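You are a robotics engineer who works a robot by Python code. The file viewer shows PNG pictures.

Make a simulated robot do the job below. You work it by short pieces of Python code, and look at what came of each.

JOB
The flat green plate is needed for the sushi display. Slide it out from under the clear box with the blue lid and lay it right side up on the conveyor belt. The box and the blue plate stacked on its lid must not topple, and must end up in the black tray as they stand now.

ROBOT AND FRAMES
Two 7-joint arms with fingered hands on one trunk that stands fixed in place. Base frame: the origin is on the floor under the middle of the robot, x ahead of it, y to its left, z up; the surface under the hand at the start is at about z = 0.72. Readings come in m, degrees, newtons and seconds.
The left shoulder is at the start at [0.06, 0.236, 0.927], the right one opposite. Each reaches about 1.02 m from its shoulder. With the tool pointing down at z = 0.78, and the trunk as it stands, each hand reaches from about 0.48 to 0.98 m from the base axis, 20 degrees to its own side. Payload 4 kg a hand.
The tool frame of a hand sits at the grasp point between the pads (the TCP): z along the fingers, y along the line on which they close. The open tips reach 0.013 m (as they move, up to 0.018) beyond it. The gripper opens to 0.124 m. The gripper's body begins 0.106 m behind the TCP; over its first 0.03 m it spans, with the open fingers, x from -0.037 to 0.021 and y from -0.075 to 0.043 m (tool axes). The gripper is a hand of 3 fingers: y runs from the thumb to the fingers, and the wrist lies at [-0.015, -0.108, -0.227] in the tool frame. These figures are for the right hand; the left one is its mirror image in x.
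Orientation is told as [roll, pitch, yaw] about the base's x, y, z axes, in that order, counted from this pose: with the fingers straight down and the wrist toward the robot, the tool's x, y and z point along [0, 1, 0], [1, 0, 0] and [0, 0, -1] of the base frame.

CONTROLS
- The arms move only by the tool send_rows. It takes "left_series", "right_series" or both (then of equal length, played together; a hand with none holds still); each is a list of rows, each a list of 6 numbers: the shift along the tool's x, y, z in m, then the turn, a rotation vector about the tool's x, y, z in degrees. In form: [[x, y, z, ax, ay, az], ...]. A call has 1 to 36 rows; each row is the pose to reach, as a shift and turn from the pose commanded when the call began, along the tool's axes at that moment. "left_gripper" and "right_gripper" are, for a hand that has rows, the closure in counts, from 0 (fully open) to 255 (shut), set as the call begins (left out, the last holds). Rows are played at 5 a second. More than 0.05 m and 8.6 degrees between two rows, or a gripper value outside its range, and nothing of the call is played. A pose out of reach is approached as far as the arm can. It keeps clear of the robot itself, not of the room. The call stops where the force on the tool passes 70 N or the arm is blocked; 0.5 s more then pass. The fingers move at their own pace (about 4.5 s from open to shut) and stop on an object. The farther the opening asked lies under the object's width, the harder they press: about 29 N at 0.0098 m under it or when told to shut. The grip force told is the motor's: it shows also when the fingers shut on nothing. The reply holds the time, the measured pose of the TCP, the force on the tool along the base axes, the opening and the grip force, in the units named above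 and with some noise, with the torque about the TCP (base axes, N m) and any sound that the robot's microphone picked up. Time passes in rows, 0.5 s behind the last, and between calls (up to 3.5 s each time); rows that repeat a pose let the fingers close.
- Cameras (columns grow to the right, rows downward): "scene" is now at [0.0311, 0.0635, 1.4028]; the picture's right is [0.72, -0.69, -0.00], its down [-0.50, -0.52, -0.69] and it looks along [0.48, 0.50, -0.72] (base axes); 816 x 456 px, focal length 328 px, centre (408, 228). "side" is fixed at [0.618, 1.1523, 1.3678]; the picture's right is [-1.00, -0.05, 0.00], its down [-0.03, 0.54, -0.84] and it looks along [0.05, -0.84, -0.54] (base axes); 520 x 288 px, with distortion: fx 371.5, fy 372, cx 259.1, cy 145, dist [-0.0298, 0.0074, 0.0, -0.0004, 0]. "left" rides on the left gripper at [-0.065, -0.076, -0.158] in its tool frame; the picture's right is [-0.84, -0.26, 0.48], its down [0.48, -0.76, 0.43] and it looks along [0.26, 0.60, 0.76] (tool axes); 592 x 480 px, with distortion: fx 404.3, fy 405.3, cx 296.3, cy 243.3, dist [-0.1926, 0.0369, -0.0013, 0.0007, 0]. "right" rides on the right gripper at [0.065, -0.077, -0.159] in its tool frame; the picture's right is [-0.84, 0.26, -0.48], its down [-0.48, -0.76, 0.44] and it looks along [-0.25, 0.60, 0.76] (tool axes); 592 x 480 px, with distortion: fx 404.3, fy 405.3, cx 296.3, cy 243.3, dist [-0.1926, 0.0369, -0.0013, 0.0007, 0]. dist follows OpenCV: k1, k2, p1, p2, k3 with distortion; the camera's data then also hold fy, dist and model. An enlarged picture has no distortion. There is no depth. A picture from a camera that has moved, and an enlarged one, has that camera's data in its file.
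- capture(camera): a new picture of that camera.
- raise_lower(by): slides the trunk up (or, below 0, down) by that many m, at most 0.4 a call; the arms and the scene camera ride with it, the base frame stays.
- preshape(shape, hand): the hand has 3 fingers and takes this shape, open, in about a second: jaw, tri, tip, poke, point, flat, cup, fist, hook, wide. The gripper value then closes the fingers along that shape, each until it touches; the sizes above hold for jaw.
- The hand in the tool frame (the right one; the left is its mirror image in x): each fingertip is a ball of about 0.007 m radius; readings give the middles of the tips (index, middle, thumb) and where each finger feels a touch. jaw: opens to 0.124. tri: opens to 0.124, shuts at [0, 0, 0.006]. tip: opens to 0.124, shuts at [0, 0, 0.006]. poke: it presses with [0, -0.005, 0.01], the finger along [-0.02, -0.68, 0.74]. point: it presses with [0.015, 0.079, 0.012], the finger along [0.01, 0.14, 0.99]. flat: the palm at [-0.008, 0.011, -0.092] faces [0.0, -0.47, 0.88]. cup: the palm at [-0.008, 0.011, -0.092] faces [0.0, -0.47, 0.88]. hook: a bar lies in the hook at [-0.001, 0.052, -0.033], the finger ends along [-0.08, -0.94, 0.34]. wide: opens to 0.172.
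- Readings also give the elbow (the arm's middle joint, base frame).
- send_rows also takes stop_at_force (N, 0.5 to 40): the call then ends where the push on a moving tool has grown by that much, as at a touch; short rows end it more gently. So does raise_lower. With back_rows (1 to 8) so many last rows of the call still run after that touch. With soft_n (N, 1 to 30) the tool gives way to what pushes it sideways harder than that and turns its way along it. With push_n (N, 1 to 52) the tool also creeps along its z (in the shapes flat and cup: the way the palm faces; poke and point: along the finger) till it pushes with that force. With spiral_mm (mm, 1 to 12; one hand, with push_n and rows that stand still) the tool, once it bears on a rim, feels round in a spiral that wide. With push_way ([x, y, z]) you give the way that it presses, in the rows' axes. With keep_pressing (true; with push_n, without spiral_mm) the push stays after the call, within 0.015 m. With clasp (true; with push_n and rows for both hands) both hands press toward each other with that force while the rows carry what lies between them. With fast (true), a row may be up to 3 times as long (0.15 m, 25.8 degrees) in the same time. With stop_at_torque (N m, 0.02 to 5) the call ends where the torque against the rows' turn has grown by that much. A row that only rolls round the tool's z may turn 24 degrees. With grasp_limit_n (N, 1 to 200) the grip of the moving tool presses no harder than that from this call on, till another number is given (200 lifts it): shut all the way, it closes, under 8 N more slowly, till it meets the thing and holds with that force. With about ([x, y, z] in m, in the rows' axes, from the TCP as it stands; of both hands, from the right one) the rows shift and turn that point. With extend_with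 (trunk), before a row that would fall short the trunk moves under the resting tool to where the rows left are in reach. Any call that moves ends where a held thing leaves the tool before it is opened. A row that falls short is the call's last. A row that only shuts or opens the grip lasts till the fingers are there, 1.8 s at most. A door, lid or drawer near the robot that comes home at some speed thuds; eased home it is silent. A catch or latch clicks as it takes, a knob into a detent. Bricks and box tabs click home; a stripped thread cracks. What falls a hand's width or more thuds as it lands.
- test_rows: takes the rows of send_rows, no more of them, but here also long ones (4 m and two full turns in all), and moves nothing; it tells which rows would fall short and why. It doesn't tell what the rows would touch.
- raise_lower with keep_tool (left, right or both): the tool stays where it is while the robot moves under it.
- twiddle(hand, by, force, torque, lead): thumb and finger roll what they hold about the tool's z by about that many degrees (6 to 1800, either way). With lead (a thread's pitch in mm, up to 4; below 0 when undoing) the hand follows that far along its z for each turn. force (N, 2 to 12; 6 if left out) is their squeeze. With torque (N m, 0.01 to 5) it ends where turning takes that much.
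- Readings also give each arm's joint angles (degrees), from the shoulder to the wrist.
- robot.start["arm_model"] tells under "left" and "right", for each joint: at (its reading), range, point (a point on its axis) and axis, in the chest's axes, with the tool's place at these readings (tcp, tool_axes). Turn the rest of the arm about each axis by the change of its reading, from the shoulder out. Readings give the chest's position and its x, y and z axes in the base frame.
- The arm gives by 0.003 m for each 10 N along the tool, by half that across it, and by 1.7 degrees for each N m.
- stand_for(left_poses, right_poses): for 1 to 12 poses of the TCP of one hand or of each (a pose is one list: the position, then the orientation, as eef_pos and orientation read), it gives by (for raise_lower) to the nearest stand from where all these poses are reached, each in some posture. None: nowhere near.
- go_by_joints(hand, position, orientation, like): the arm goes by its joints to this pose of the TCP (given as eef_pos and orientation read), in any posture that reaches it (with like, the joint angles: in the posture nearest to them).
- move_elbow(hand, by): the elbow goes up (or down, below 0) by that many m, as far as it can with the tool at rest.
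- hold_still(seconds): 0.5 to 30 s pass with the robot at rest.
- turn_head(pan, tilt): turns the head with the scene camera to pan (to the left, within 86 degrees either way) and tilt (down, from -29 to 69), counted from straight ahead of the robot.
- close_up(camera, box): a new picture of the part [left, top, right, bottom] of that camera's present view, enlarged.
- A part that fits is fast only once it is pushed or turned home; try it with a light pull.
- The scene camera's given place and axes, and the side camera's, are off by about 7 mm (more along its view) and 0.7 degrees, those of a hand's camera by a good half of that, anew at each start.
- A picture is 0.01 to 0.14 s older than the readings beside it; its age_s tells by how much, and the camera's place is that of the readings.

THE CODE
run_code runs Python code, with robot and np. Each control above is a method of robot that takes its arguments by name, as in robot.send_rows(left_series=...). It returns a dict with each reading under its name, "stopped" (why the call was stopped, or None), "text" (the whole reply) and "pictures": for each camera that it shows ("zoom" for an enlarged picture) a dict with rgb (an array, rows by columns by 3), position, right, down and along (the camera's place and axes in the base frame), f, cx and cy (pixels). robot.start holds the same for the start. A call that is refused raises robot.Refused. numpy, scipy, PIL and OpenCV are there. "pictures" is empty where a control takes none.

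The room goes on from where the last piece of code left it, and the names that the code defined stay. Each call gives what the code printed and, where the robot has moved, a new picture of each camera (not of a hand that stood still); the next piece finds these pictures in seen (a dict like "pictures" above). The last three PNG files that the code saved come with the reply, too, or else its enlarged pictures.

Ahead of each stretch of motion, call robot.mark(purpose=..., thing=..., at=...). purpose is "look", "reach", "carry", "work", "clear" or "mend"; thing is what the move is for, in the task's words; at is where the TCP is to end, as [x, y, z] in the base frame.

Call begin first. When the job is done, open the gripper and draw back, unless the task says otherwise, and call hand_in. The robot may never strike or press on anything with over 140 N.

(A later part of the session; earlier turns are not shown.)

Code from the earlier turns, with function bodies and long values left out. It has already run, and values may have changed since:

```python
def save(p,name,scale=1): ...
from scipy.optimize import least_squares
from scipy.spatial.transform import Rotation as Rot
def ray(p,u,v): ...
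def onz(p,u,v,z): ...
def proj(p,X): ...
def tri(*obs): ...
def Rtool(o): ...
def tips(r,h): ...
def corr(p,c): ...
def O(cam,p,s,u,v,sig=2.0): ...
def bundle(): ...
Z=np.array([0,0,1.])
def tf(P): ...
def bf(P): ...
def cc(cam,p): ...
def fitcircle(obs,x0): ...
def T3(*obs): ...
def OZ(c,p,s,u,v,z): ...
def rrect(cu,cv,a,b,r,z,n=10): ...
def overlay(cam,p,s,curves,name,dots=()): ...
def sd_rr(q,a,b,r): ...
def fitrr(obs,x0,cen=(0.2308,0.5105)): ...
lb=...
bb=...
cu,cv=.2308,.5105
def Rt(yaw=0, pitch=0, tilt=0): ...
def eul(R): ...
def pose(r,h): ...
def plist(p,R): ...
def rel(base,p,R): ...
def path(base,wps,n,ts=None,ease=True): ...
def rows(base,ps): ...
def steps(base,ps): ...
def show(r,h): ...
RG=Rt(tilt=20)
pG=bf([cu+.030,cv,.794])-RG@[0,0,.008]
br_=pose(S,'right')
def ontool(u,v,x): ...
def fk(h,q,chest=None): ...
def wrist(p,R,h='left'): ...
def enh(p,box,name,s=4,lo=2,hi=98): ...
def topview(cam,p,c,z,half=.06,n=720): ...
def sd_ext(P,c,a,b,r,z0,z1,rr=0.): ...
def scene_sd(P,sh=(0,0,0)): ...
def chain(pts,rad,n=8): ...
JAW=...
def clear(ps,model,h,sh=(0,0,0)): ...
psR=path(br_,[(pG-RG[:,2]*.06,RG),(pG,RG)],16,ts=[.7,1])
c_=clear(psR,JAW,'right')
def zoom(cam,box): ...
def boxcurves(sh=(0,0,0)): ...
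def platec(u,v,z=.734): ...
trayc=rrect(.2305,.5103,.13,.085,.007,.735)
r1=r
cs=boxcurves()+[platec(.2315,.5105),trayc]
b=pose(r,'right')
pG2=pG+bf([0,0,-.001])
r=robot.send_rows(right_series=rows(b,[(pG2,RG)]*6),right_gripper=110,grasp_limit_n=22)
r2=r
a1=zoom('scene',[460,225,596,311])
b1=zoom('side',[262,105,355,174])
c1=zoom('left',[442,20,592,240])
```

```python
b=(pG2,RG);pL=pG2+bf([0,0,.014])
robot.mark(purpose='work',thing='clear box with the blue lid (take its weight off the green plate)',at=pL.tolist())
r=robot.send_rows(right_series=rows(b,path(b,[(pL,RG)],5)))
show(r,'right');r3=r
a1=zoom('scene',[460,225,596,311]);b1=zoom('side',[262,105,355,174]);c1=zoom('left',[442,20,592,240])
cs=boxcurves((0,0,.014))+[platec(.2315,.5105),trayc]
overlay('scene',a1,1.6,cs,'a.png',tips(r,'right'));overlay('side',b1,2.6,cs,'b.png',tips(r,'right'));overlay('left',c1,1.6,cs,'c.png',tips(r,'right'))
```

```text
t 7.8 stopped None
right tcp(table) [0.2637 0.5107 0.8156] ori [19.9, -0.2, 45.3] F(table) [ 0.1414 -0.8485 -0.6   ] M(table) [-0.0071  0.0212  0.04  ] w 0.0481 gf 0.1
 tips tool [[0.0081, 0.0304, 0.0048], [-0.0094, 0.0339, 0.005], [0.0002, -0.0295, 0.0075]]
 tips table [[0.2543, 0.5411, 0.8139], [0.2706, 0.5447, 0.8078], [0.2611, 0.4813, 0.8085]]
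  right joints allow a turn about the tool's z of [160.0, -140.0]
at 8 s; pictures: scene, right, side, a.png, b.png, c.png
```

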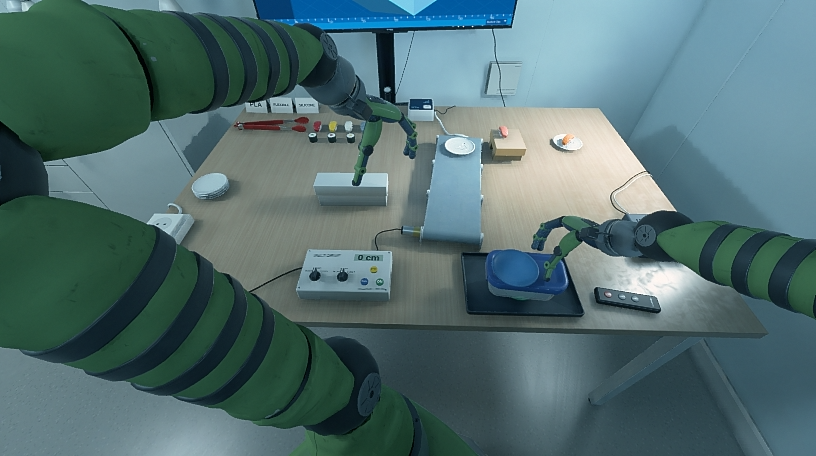

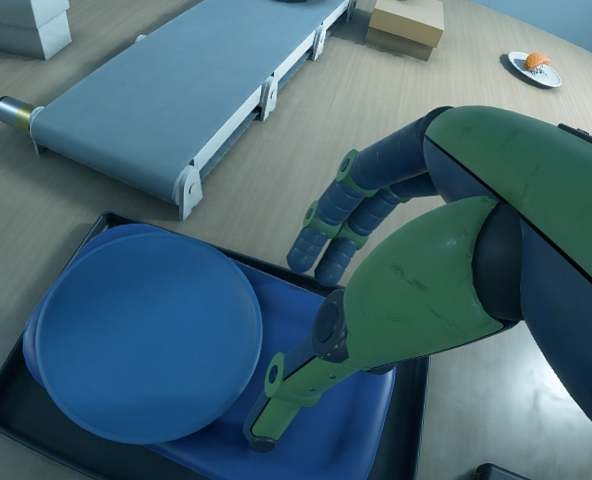

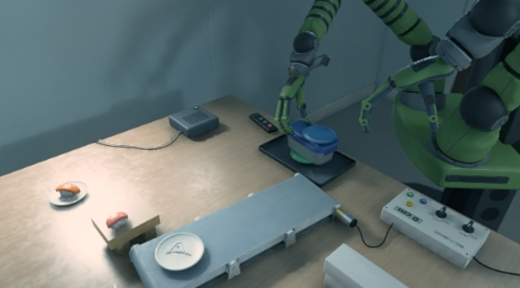

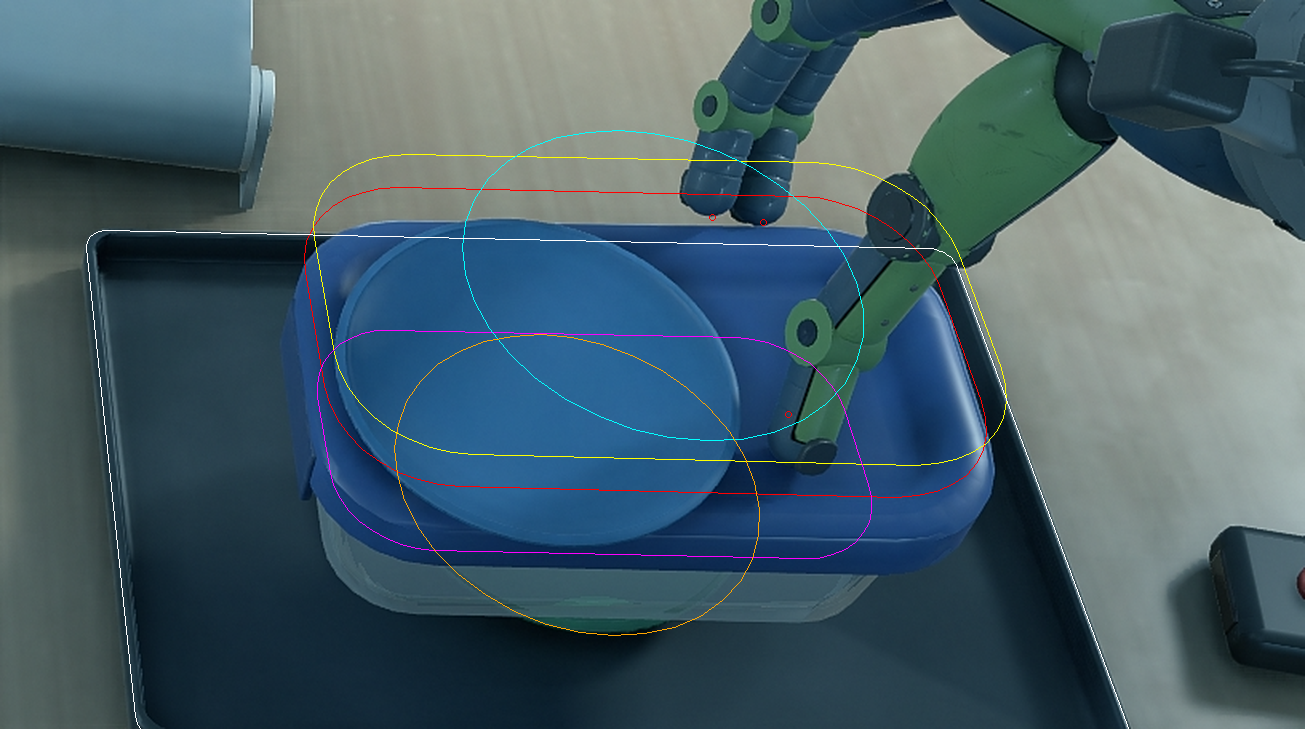

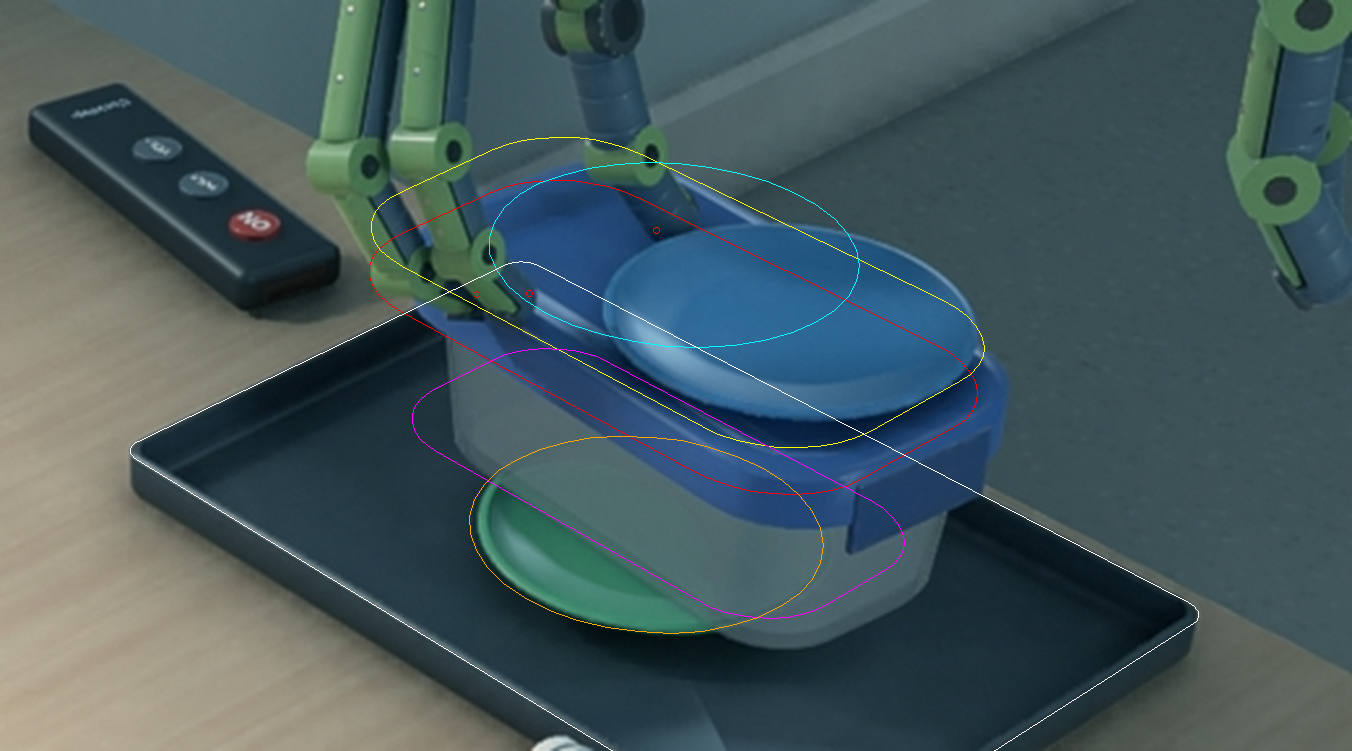

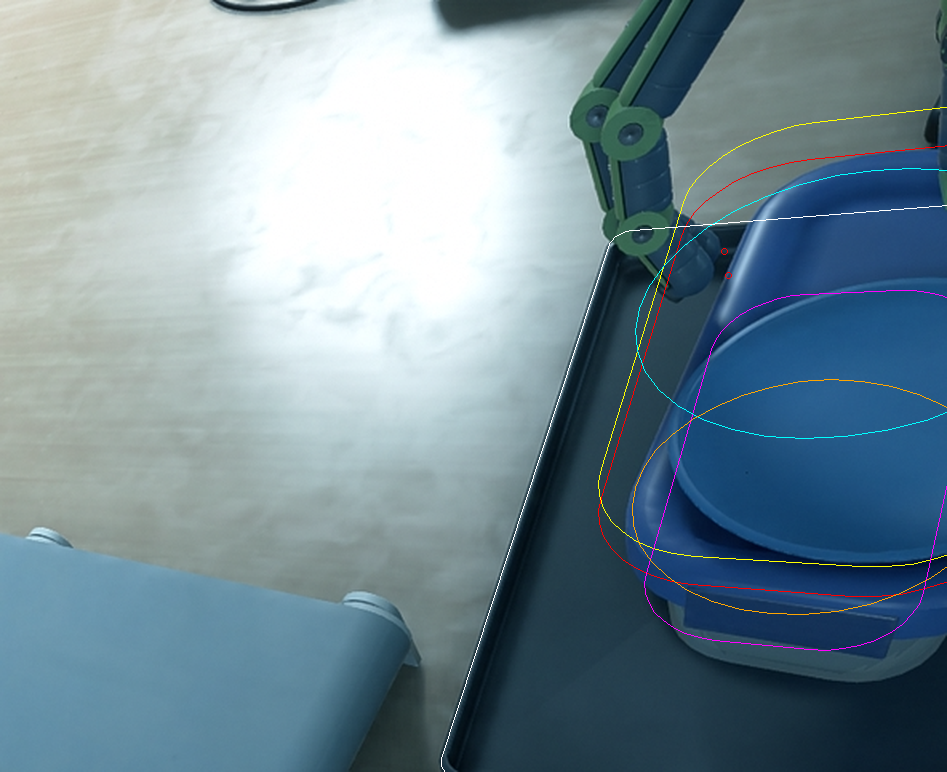

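```python
print(r2['text']);print(r3['text'])
a1=zoom('scene',[460,225,596,311]);b1=zoom('side',[262,105,355,174]);c1=zoom('left',[442,20,592,240]);cr=robot.capture(camera='right');print(cr['text']);d1=cr['pictures']['right']
save(a1,'a.png');save(b1,'b.png');
save(a1,'a.png',1.8);save(b1,'b.png',2.6);save(d1,'c.png',2)
```

```text
t: 6.2
left_eef_pos: [0.3642, 0.4812, 0.9996]
left_orientation: [-0.2, 0.1, 0.0]
left_ft_force: [-0.1, -0.2, 0.2]
left_mean force: [-0.27, -0.3, -0.05]
left_ft_torque: [-0.04, 0.02, 0.02]
left_grip_width: 0.1238
left_grip_force: 0.1
left_shape: jaw
left_fingertips: [[-0.0086, 0.069, 0.0054], [0.009, 0.0692, 0.0042], [0.0, -0.0687, 0.0028]]
left_joint angles: [25.0, -25.3, -7.0, 121.9, 3.3, 42.3, -40.7]
left_elbow: [-0.0669, 0.315, 1.2973]
right_eef_pos: [0.546, 0.1752, 0.8017]
right_orientation: [19.9, -0.2, 45.3]
right_ft_force: [0.2, 0.3, 0.0]
right_mean force: [-0.33, -0.63, 2.74]
right_ft_torque: [0.0, 0.05, 0.0]
right_grip_width: 0.0947
right_grip_force: 21.9
right_shape: jaw
right_fingertips: [[0.0073, 0.0541, 0.0051], [-0.0089, 0.0552, 0.0044], [-0.0017, -0.0518, 0.0065]]
right_touch: [[0.0071, 0.0499, 0.0043], [-0.0091, 0.0494, 0.005], [-0.0002, -0.048, 0.0016]]
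right_joint angles: [-10.8, 46.4, 27.1, 100.7, -30.1, 16.7, 12.8]
right_elbow: [0.3662, -0.2513, 1.1866]
right joints allow a turn about the tool's z of: [170.0, -140.0]
trunk travel left (down, up): [-0.29, 0.3]
chest position: [-0.0001, 0.0005, 0.9258]
chest axes: [[1.0, 0.0001, -0.0012], [-0.0001, 1.0, -0.0009], [0.0012, 0.0009, 1.0]]
head pan, tilt: [46.2, 46.2]
t: 7.8
left_eef_pos: [0.3642, 0.4812, 0.9997]
left_orientation: [-0.2, 0.1, -0.1]
left_ft_force: [-0.1, 0.5, -0.2]
left_ft_torque: [0.01, -0.02, 0.03]
left_grip_width: 0.1238
left_grip_force: 0.0
left_shape: jaw
left_fingertips: [[-0.0086, 0.069, 0.0054], [0.009, 0.0692, 0.0042], [0.0, -0.0687, 0.0028]]
left_joint angles: [25.0, -25.3, -7.0, 121.9, 3.3, 42.3, -40.7]
left_elbow: [-0.0669, 0.315, 1.2973]
right_eef_pos: [0.5476, 0.1747, 0.8156]
right_orientation: [19.9, -0.2, 45.3]
right_ft_force: [-0.5, -0.7, -0.6]
right_ft_torque: [0.01, 0.02, 0.04]
right_grip_width: 0.0481
right_grip_force: 0.1
right_shape: jaw
right_fingertips: [[0.0081, 0.0304, 0.0048], [-0.0094, 0.0339, 0.005], [0.0002, -0.0295, 0.0075]]
right_joint angles: [-10.6, 45.5, 27.9, 100.2, -29.4, 18.2, 12.6]
right_elbow: [0.3599, -0.2547, 1.1919]
right joints allow a turn about the tool's z of: [160.0, -140.0]
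trunk travel left (down, up): [-0.29, 0.3]
chest position: [-0.0001, 0.0005, 0.9258]
chest axes: [[1.0, 0.0001, -0.0013], [-0.0001, 1.0, -0.0009], [0.0013, 0.0009, 1.0]]
head pan, tilt: [46.2, 46.2]
taken
at 8 s; pictures: a.png, b.png, c.png
```

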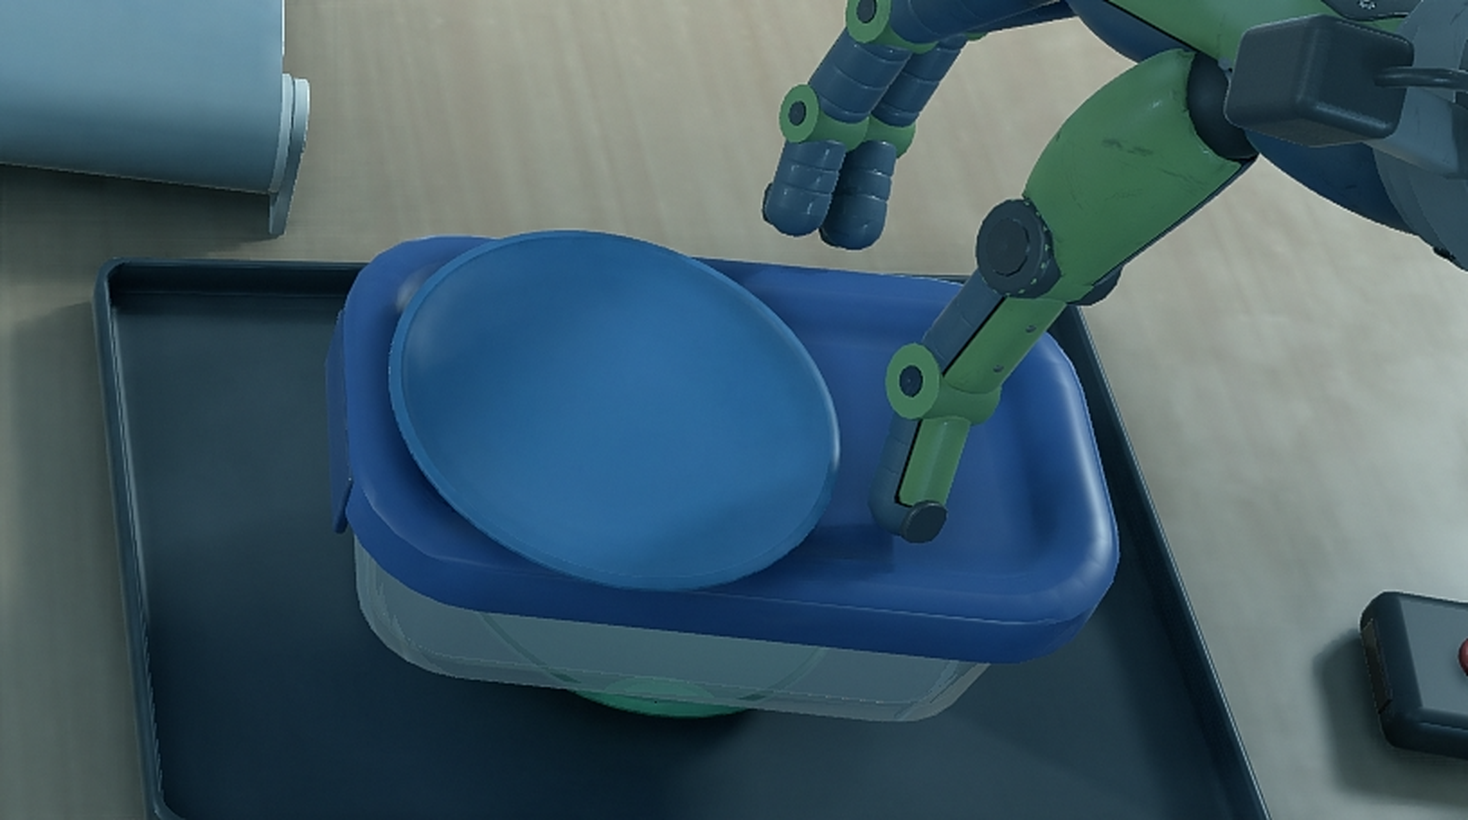

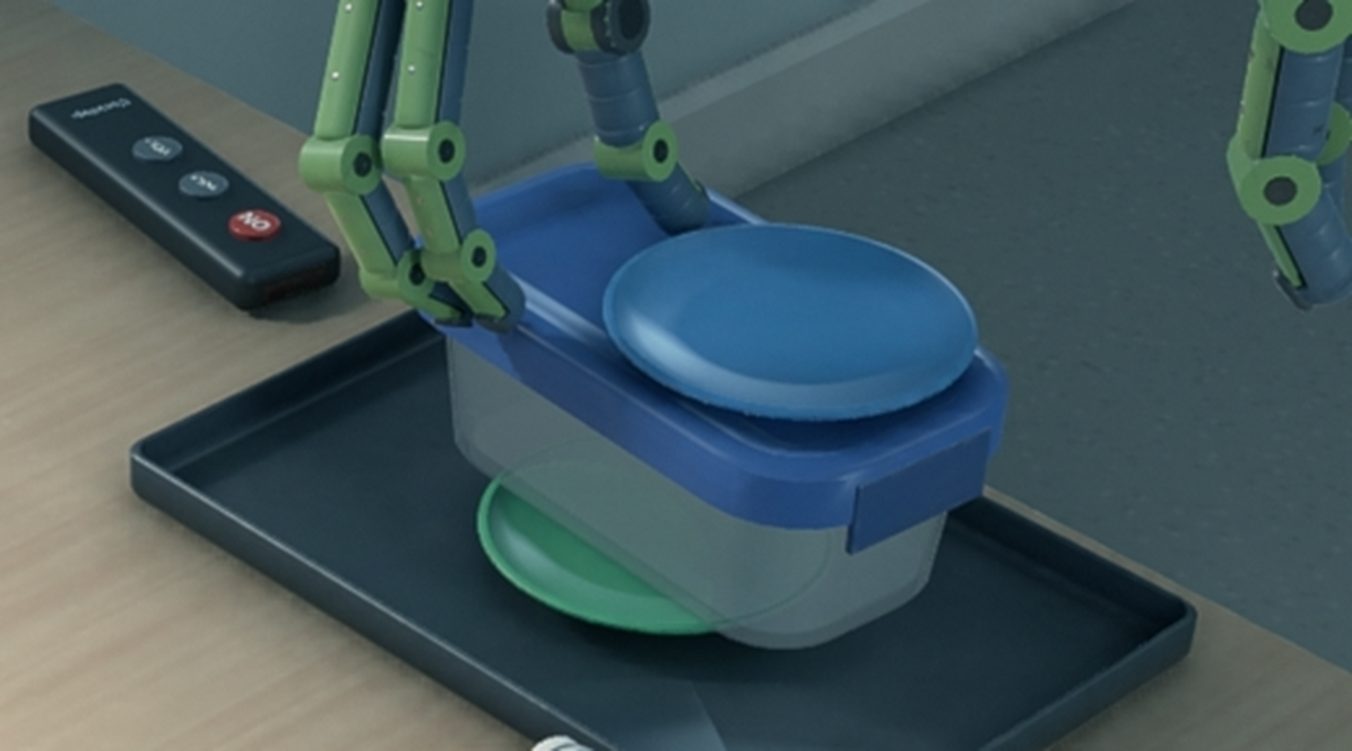

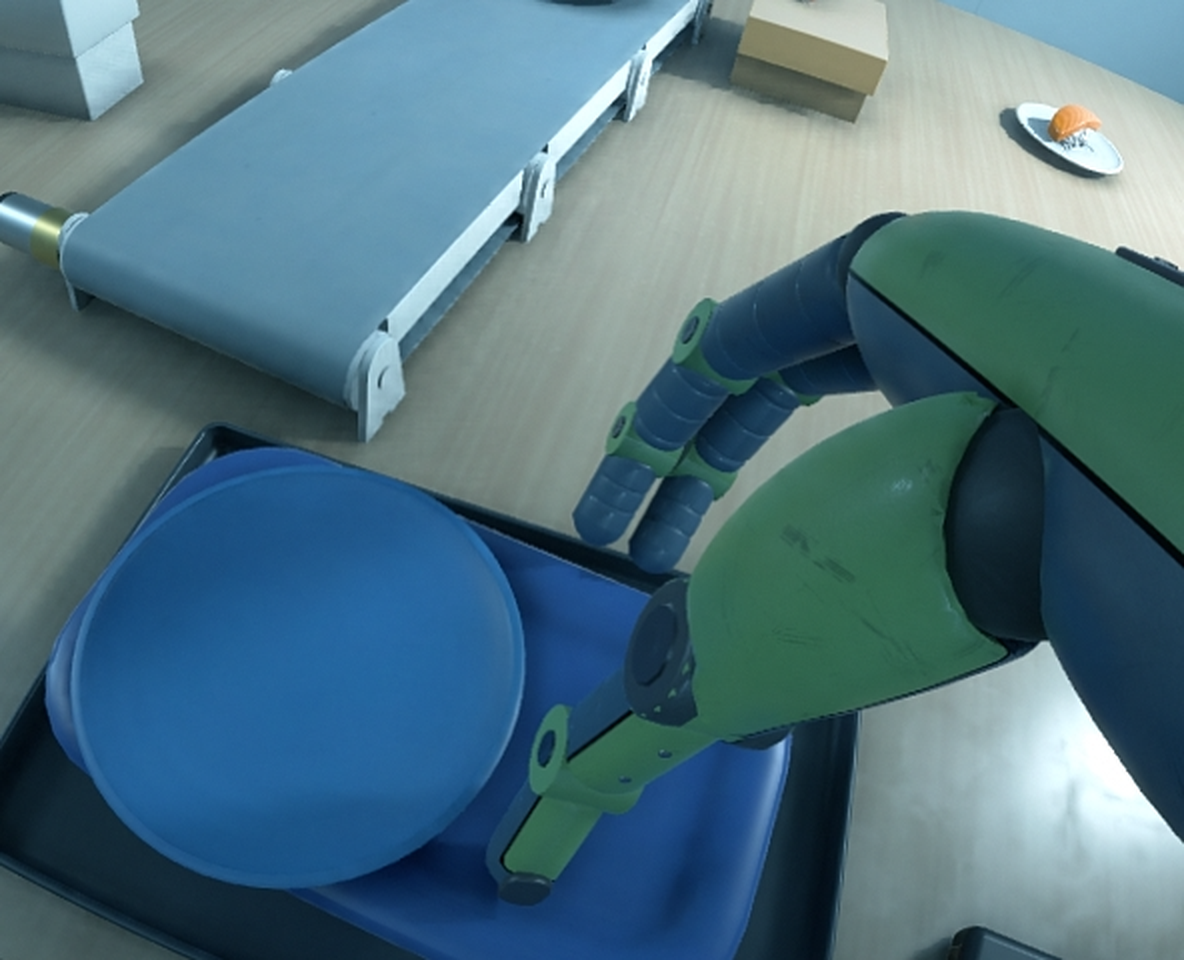

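```python
robot.mark(purpose='mend',thing='clear box with the blue lid',at=pL.tolist())
r=robot.hold_still(seconds=0.5);show(r,'right');r4=r
a1=zoom('scene',[460,225,596,311]);b1=zoom('side',[262,105,355,174]);c1=zoom('left',[442,20,592,240]);d1=robot.capture(camera='right')['pictures']['right']
save(a1,'a.png',1.8);save(b1,'b.png',2.6);save(c1,'c.png',2)
```

```text
t 8.8 stopped None
right tcp(table) [0.2638 0.5107 0.8157] ori [19.9, -0.3, 45.3] F(table) [-0.495  -0.2121  0.    ] M(table) [-0.      0.0141  0.01  ] w 0.0696 gf 0.1
 tips tool [[0.0079, 0.0418, 0.004], [-0.0091, 0.0436, 0.0049], [0.0006, -0.0428, 0.0066]]
 tips table [[0.2548, 0.5525, 0.8148], [0.2705, 0.5544, 0.8082], [0.2612, 0.468, 0.8095]]
  left_mean force [-0.26, 0.09, 0.02]
  right_mean force [0.2, 0.32, -0.52]
at 9 s; pictures: scene, side, a.png, b.png, c.png
```

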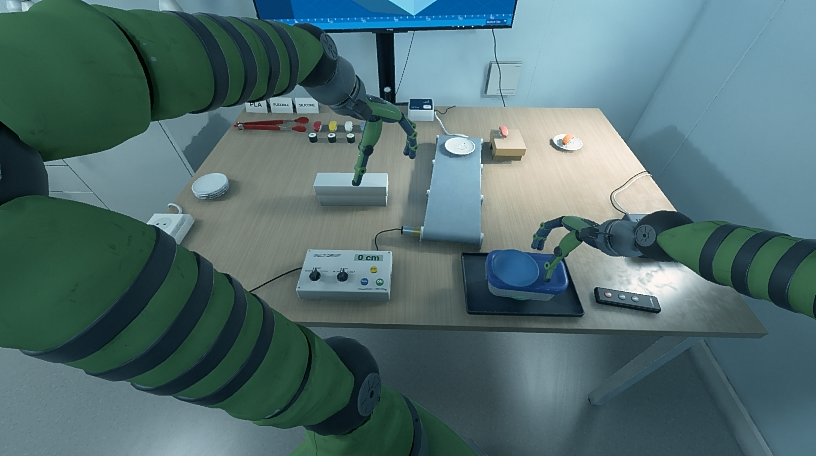

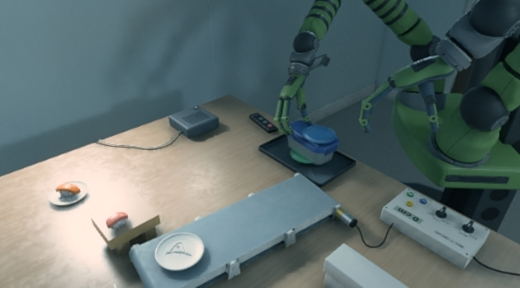

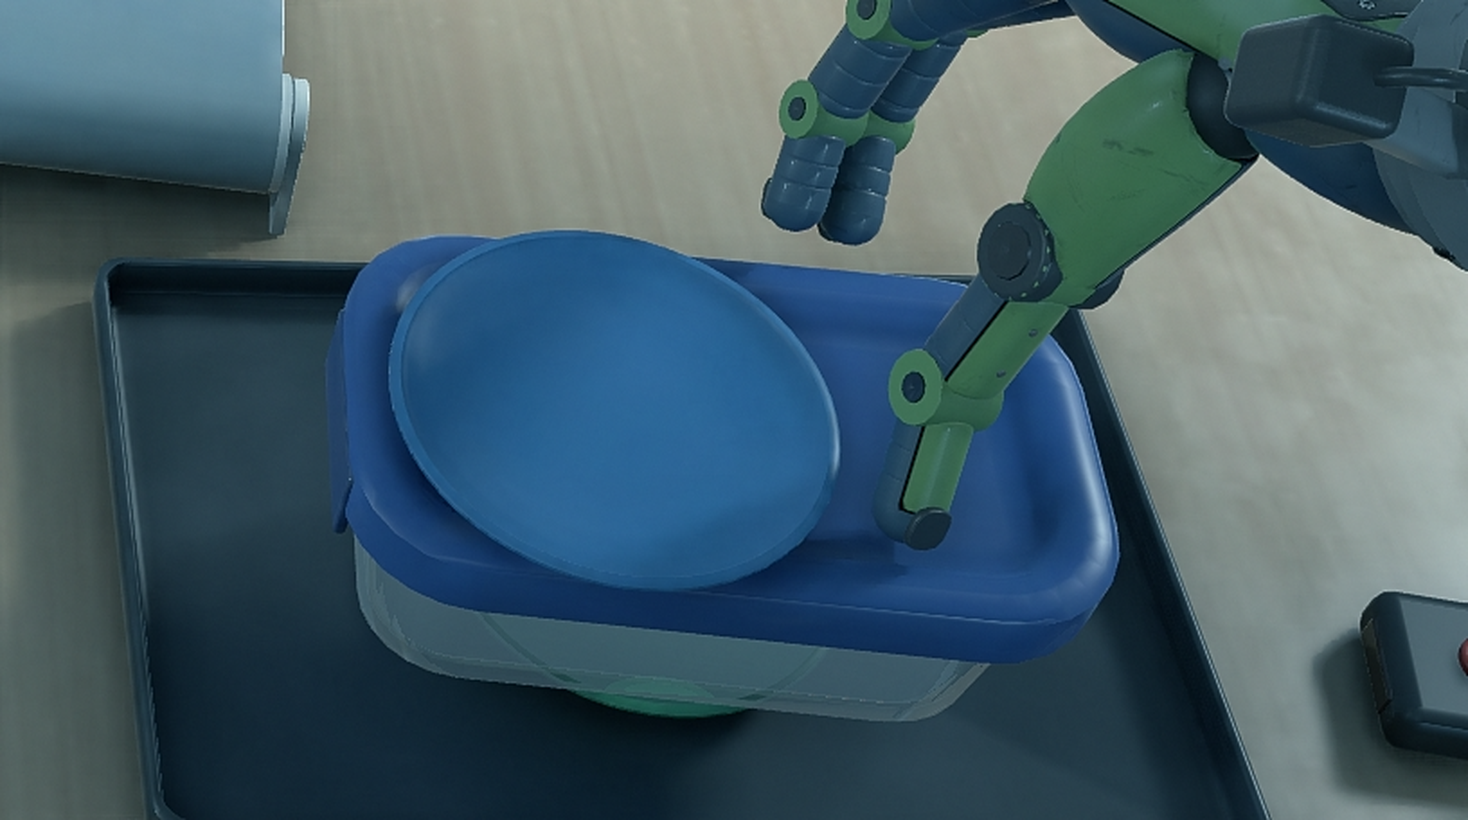

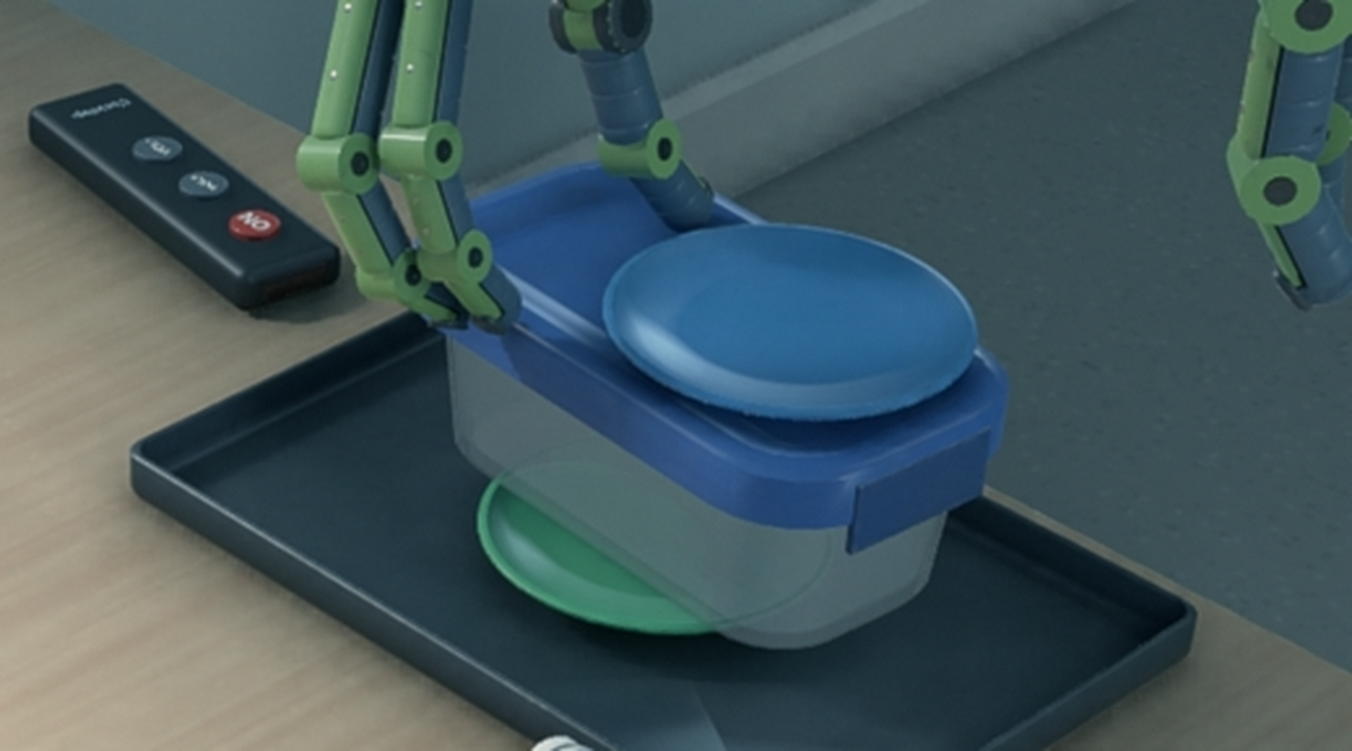

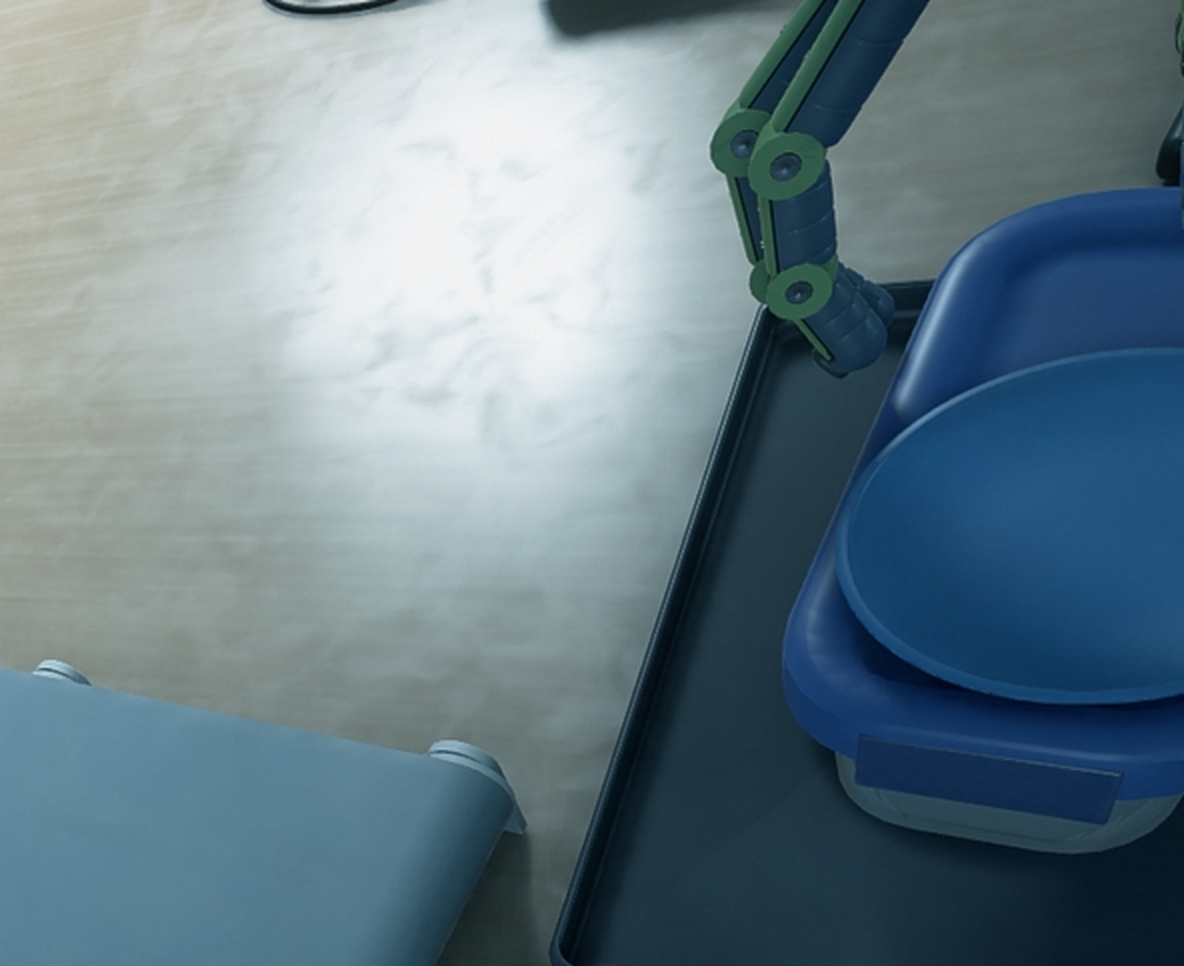

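```python
print('lft',T3(('scene',a1,1.8,341,311),('side',b1,2.6,859,488),('left',c1,2,862,735)))
print('lfb',T3(('scene',a1,1.8,326,358),('side',b1,2.6,853,553),('left',c1,2,856,784)))
print('lnt',T3(('scene',a1,1.8,349,479),('side',b1,2.6,991,429),('left',c1,2,1124,774)))
print('lnb',T3(('scene',a1,1.8,334,531),('side',b1,2.6,981,497),('left',c1,2,1108,823)))
bl2,e=fitcircle([('scene',a1,1.8,[(389,370),(410,295),(480,245),(570,230),(700,257),(800,335),(840,445),(800,540),(665,590),(530,555),(430,473)]),
 ('side',b1,2.6,[(603,305),(660,241),(770,223),(900,247),(978,330),(920,401),(810,420),(680,391)]),
 ('left',c1,2,[(836,545),(880,450),(1000,378),(1140,348),(880,628),(1080,703)]),
 ('right',d1,2,[(74,680),(130,542),(320,464),(470,535),(525,665),(440,832),(275,888),(125,820)])],[.5,.2,.812,.05])
print('blue',tf(bl2[:3]),bl2[3],e)
g2,e=fitcircle([('scene',a1,1.8,[(482,618),(520,660),(570,692),(620,711),(680,717),(740,712),(800,678)]),
 ('side',b1,2.6,[(476,522),(497,477),(495,570),(560,613),(660,635),(715,630),(800,597)])],[.53,.2,.735,.05])
print('green',tf(g2[:3]),g2[3],e)
def fitbox(obs):
    def res(x):
        r=[];Rz=Rot.from_rotvec([0,0,np.radians(x[2])]).as_matrix()[:2,:2]
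        for cam,p,s,shape,pts in obs:
            for u,v in pts:
                P=tf(onz(cc(cam,p),u/s,v/s,shape[3]+x[3]));r.append(sd_rr((P[:2]-x[:2])@Rz,*shape[:3]))
        return np.array(r)*1000
    s=least_squares(res,[cu,cv,0,0],x_scale=[.01,.01,1,.01]);return s.x,np.round(s.fun,1)
bx,e=fitbox([('scene',a1,1.8,lb,[(380,570),(450,606),(750,642),(1000,663),(1060,646)]),('side',b1,2.6,lb,[(447,338),(600,437),(700,500),(790,528),(840,525)]),('left',c1,2,lb,[(810,737),(1150,797)]),
  ('scene',a1,1.8,bb,[(385,645),(450,677),(600,692),(900,721),(940,711)]),('side',b1,2.6,bb,[(470,460),(720,630),(785,649),(850,635),(915,595)]),('left',c1,2,bb,[(865,812),(920,835),(1070,854),(1130,845)])])
print('box',bx,bx[:2]-[cu,cv],e)
g1=zoom('side',[268,60,348,150]);save(g1,'a.png',2.2)
```

```text
lft (array([0.1466, 0.5297, 0.799 ]), array([0.1, 0.1, 0.1]))
lfb (array([0.1458, 0.53  , 0.7791]), array([0.6, 0.1, 0.6]))
lnt (array([0.1418, 0.4809, 0.799 ]), array([0.2, 0.2, 0.3]))
lnb (array([0.142 , 0.4808, 0.7775]), array([0.4, 0.4, 0.5]))
blue [0.2009 0.4954 0.8128] 0.050404031335809875 [-0.4  0.  -0.7 -0.9  0.8  0.9  0.1  0.2  0.7 -0.3 -0.9 -0.1  0.6  0.9  2.1 -0.   0.8  1.9  0.9 -0.6 -0.4 -1.3 -1.  -1.9  0.6 -1.1  0.7  1.5 -0.5  0.2 -0.6
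 -1.  -1.4]
green [0.2299 0.5096 0.734 ] 0.04994159355293708 [-0.5  0.5  0.7  0.7 -0.2 -0.  -1.1 -0.1  0.5  0.1  0.   0.5 -0.6 -0.7]
box [ 0.2288  0.4975 -5.1599  0.0001] [-0.002 -0.013] [ 0.7  0.3  1.2  0.4 -0.1  1.2  1.3  0.9 -0.4 -1.1  0.5 -0.5 -0.3 -0.4 -0.6 -0.5  0.1 -1.6 -1.2 -0.2  0.5 -1.2  0.5  0.7 -0.2  0.8]
at 9 s; pictures: a.png
```

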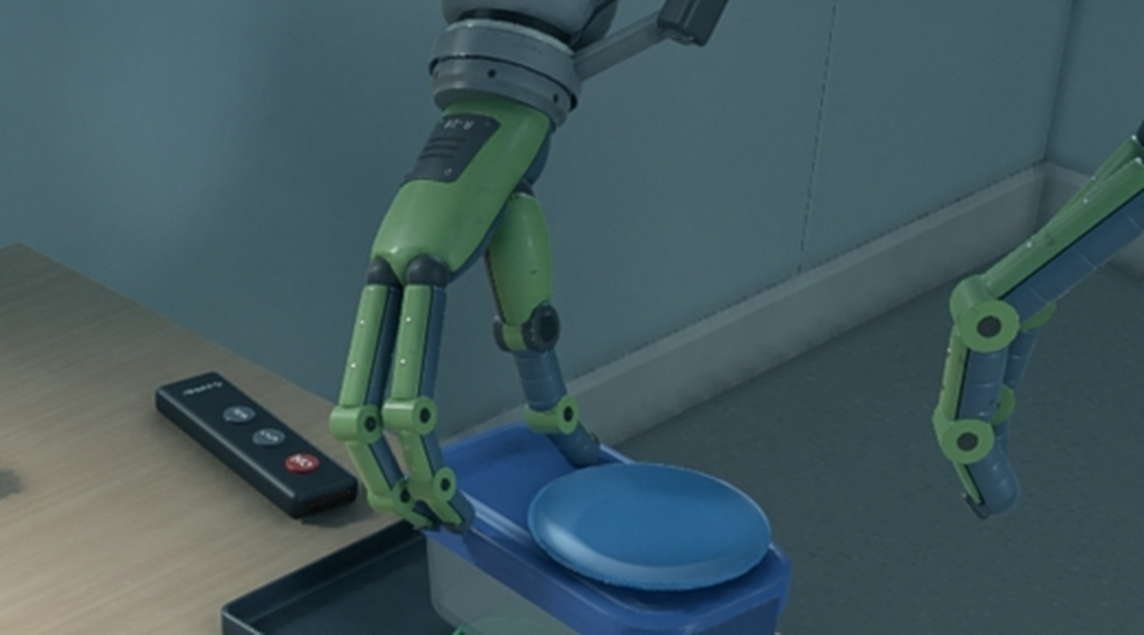

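```python
BX=dict(c=np.array([.2288,.4975,0.]),yaw=-5.3,blue=np.array([-.0276,-.0046]))
def Rz(a): return Rot.from_rotvec([0,0,np.radians(a)]).as_matrix()
def scene_sd(P,B=None):
    B=B or BX
    Q=(P-B['c'])@Rz(B['yaw']);c=np.zeros(2)
    o={'body':np.minimum(sd_ext(Q,c,.0745,.0375,.024,.735,.79,.004),sd_ext(Q,c,.077,.041,.026,.765,.79)),
       'lid':np.minimum(sd_ext(Q,c,.084,.0487,.029,.787,.805,.002),sd_ext(Q,c,.0855,.025,.001,.778,.799)),
       'blue':sd_ext(Q,B['blue'],.0506,.0506,.0506,.807,.815,.001),
       'wall':np.hypot(np.maximum(np.abs(sd_rr(P[:,:2]-[cu,cv],.128,.083,.006))-.002,0),np.maximum(P[:,2]-.735,0)),
       'belt':sd_ext(P,np.array([.09,.86]),.09,.245,.001,.6,.765),'table':P[:,2]-.7203}
    return o
def clear(ps,model,h,B=None):
    M=model.copy()
    if h=='left': M[:,0]*=-1
    out={}
    for p,R in ps:
        for k,d in scene_sd(tf(p+M[:,:3]@R.T),B).items(): out[k]=min(out.get(k,9),round(float((d-M[:,3]).min()),4))
    return out
def inb(q,B=None):
    B=B or BX;return bf(np.array(q)@Rz(B['yaw']).T+B['c'])
def boxcurves(B=None):
    B=B or BX
    return [inb(tf(c),B) for c in(rrect(0,0,.0845,.0487,.03,.7877),rrect(0,0,.0845,.0487,.03,.802),rrect(0,0,*bb),rrect(*B['blue'],.05,.05,.05,.812))]
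def intool(r,h,P): p,R=pose(r,h);return R.T@(bf(P)-p)
print('free 0.07: tIP',intool(r4,'right',T3(('scene',a1,1.8,913,387),('side',b1,2.6,665,147))[0]),'iDIP',intool(r4,'right',T3(('scene',a1,1.8,797,109),('side',b1,2.6,475,257))[0]))
print('loaded: tIP',intool(r2,'right',T3(('scene',a1,1.6,843,453),('side',b1,2.6,710,148))[0]),'iDIP',intool(r2,'right',T3(('scene',a1,1.6,689,103),('side',b1,2.6,452,307))[0]))
print('open: tIP',intool(r1,'right',T3(('scene',a1,1.6,848,474),('side',b1,2.6,732,133))[0]),'iDIP',intool(r1,'right',T3(('scene',a1,1.6,686,82),('side',b1,2.6,428,314))[0]))
RG2=Rt(yaw=-5.3,pitch=-6,tilt=20)
pG3=inb([.007,-.0045,.778])-RG2@[0,0,.0055]
pG3o=inb([.007,-.002,.778])-RG2@[0,0,.0055]
pA=inb([.027,0.001,.816])-RG2@[0,0,.0055]
b=(pL,RG)
ps1=path(b,[(pL+.007*Z,RG),(pA,RG2)],9,ts=[.2,1],ease=False)
ps2=path((pA,RG2),[(pG3o,RG2)],7)
print(clear(ps1,JAW,'right'));print(clear(ps2,JAW,'right'))
print(tf(pG3+np.array([[.008,.054,.005],[-.009,.054,.005],[0,-.054,.006],[.002,-.043,-.021]])@RG2.T))
```

```text
free 0.07: tIP [ 0.0117 -0.0275 -0.018 ] iDIP [ 0.0164  0.0547 -0.0145]
loaded: tIP [ 0.0073 -0.0517 -0.023 ] iDIP [ 0.0156  0.0636 -0.0169]
open: tIP [ 0.0096 -0.0587 -0.0252] iDIP [ 0.016   0.072  -0.0182]
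{'body': 0.0225, 'lid': 0.0063, 'blue': 0.0242, 'wall': 0.0698, 'belt': 0.091, 'table': 0.0793}
{'body': 0.015, 'lid': 0.0008, 'blue': 0.0061, 'wall': 0.0373, 'belt': 0.0669, 'table': 0.0413}
[[0.2311 0.5468 0.7759]
 [0.247  0.5453 0.7701]
 [0.2321 0.4387 0.7828]
 [0.2403 0.4517 0.8077]]
at 9 s; pictures: none, as the robot has not moved
```

```python
RG2=Rt(yaw=-5.3,pitch=0,tilt=20)
pG3=inb([.006,-.005,.776])-RG2@[0,0,.0055]
pA=inb([.027,-.005,.816])-RG2@[0,0,.0055]
b=(pL,RG)
ps1=path(b,[(pL+.007*Z,RG),(pA,RG2)],8,ts=[.2,1],ease=False)
ps2=path((pA,RG2),[(pG3,RG2)],7)
print(clear(ps1,JAW,'right'));c_=clear(ps2,JAW,'right');print(c_)
assert min(c_.values())>.003
robot.mark(purpose='mend',thing='clear box with the blue lid (grip anew, deeper)',at=pG3.tolist())
r=robot.send_rows(right_series=rows(b,ps1),right_gripper=0);show(r,'right')
assert r['right_grip_width']>.12 and not r['stopped']
r=robot.send_rows(right_series=rows((pA,RG2),ps2),stop_at_force=4);show(r,'right');r5=r
print('goal',tf(pG3),eul(RG2))
def look(cs,dots=(),third='left',box3=[442,20,592,240]):
    global a1,b1,c1
    a1=zoom('scene',[460,225,596,311]);b1=zoom('side',[262,105,355,174])
    c1=zoom(third,box3) if box3 else robot.capture(camera=third)['pictures'][third]
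    overlay('scene',a1,1.8,cs,'a.png',dots);overlay('side',b1,2.6,cs,'b.png',dots);overlay(third,c1,2,cs,'c.png',dots)
look(boxcurves()+[platec(.2299,.5096),trayc],tips(r,'right'))
```

```text
{'body': 0.023, 'lid': 0.0068, 'blue': 0.0243, 'wall': 0.0712, 'belt': 0.0913, 'table': 0.085}
{'body': 0.0158, 'lid': 0.0026, 'blue': 0.0078, 'wall': 0.0369, 'belt': 0.0704, 'table': 0.0461}
Traceback (most recent call last):
  File "code21", line 9, in <module>
    assert min(c_.values())>.003
           ^^^^^^^^^^^^^^^^^^^^^
AssertionError
at 9 s; pictures: none, as the robot has not moved
```

```python
pG3=inb([.006,-.0065,.776])-RG2@[0,0,.0055]
pA=inb([.027,-.0065,.816])-RG2@[0,0,.0055]
b=(pL,RG)
ps1=path(b,[(pL+.007*Z,RG),(pA,RG2)],8,ts=[.2,1],ease=False)
ps2=path((pA,RG2),[(pG3,RG2)],7)
c_=clear(ps2,JAW,'right');print(c_)
assert min(c_.values())>.003
def look(cs,dots=(),third='left',box3=[442,20,592,240]):
    global a1,b1,c1
    a1=zoom('scene',[460,225,596,311]);b1=zoom('side',[262,105,355,174])
    c1=zoom(third,box3) if box3 else robot.capture(camera=third)['pictures'][third]
    overlay('scene',a1,1.8,cs,'a.png',dots);overlay('side',b1,2.6,cs,'b.png',dots);overlay(third,c1,2,cs,'c.png',dots)
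robot.mark(purpose='mend',thing='clear box with the blue lid (grip anew, deeper)',at=pG3.tolist())
r=robot.send_rows(right_series=rows(b,ps1),right_gripper=0);show(r,'right')
assert r['right_grip_width']>.12 and not r['stopped']
r=robot.send_rows(right_series=rows((pA,RG2),ps2),stop_at_force=4);show(r,'right');r5=r
print('goal',tf(pG3),eul(RG2))
look(boxcurves()+[platec(.2299,.5096),trayc],tips(r,'right'))
```

```text
{'body': 0.0143, 'lid': 0.0039, 'blue': 0.0089, 'wall': 0.037, 'belt': 0.0714, 'table': 0.0461}
t 11.0 stopped None
right tcp(table) [0.2568 0.4877 0.8238] ori [20.2, 0.0, 40.1] F(table) [ 0.6364  0.3536 -0.9   ] M(table) [ 0.     -0.0283 -0.02  ] w 0.1236 gf 0.1
 tips tool [[0.0085, 0.0692, 0.0048], [-0.0083, 0.0684, 0.0051], [0.001, -0.0688, 0.0021]]
 tips table [[0.2531, 0.5575, 0.8222], [0.2686, 0.5553, 0.8161], [0.2492, 0.4193, 0.8222]]
  right joints allow a turn about the tool's z of [190.0, -190.0]
t 13.3 stopped None
right tcp(table) [0.2365 0.4892 0.7816] ori [20.0, 0.0, 40.2] F(table) [ 0.2121 -0.3536  0.4   ] M(table) [-0.0071  0.0212 -0.06  ] w 0.1236 gf 0.1
 tips tool [[0.0085, 0.0692, 0.0048], [-0.0083, 0.0684, 0.0051], [0.001, -0.0688, 0.0021]]
 tips table [[0.2327, 0.5589, 0.78], [0.2482, 0.5568, 0.774], [0.229, 0.4208, 0.78]]
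  right joints allow a turn about the tool's z of [190.0, -190.0]
goal [0.236  0.4903 0.7812] [20.   0.  39.7]
at 13 s; pictures: scene, right, side, a.png, b.png, c.png
```

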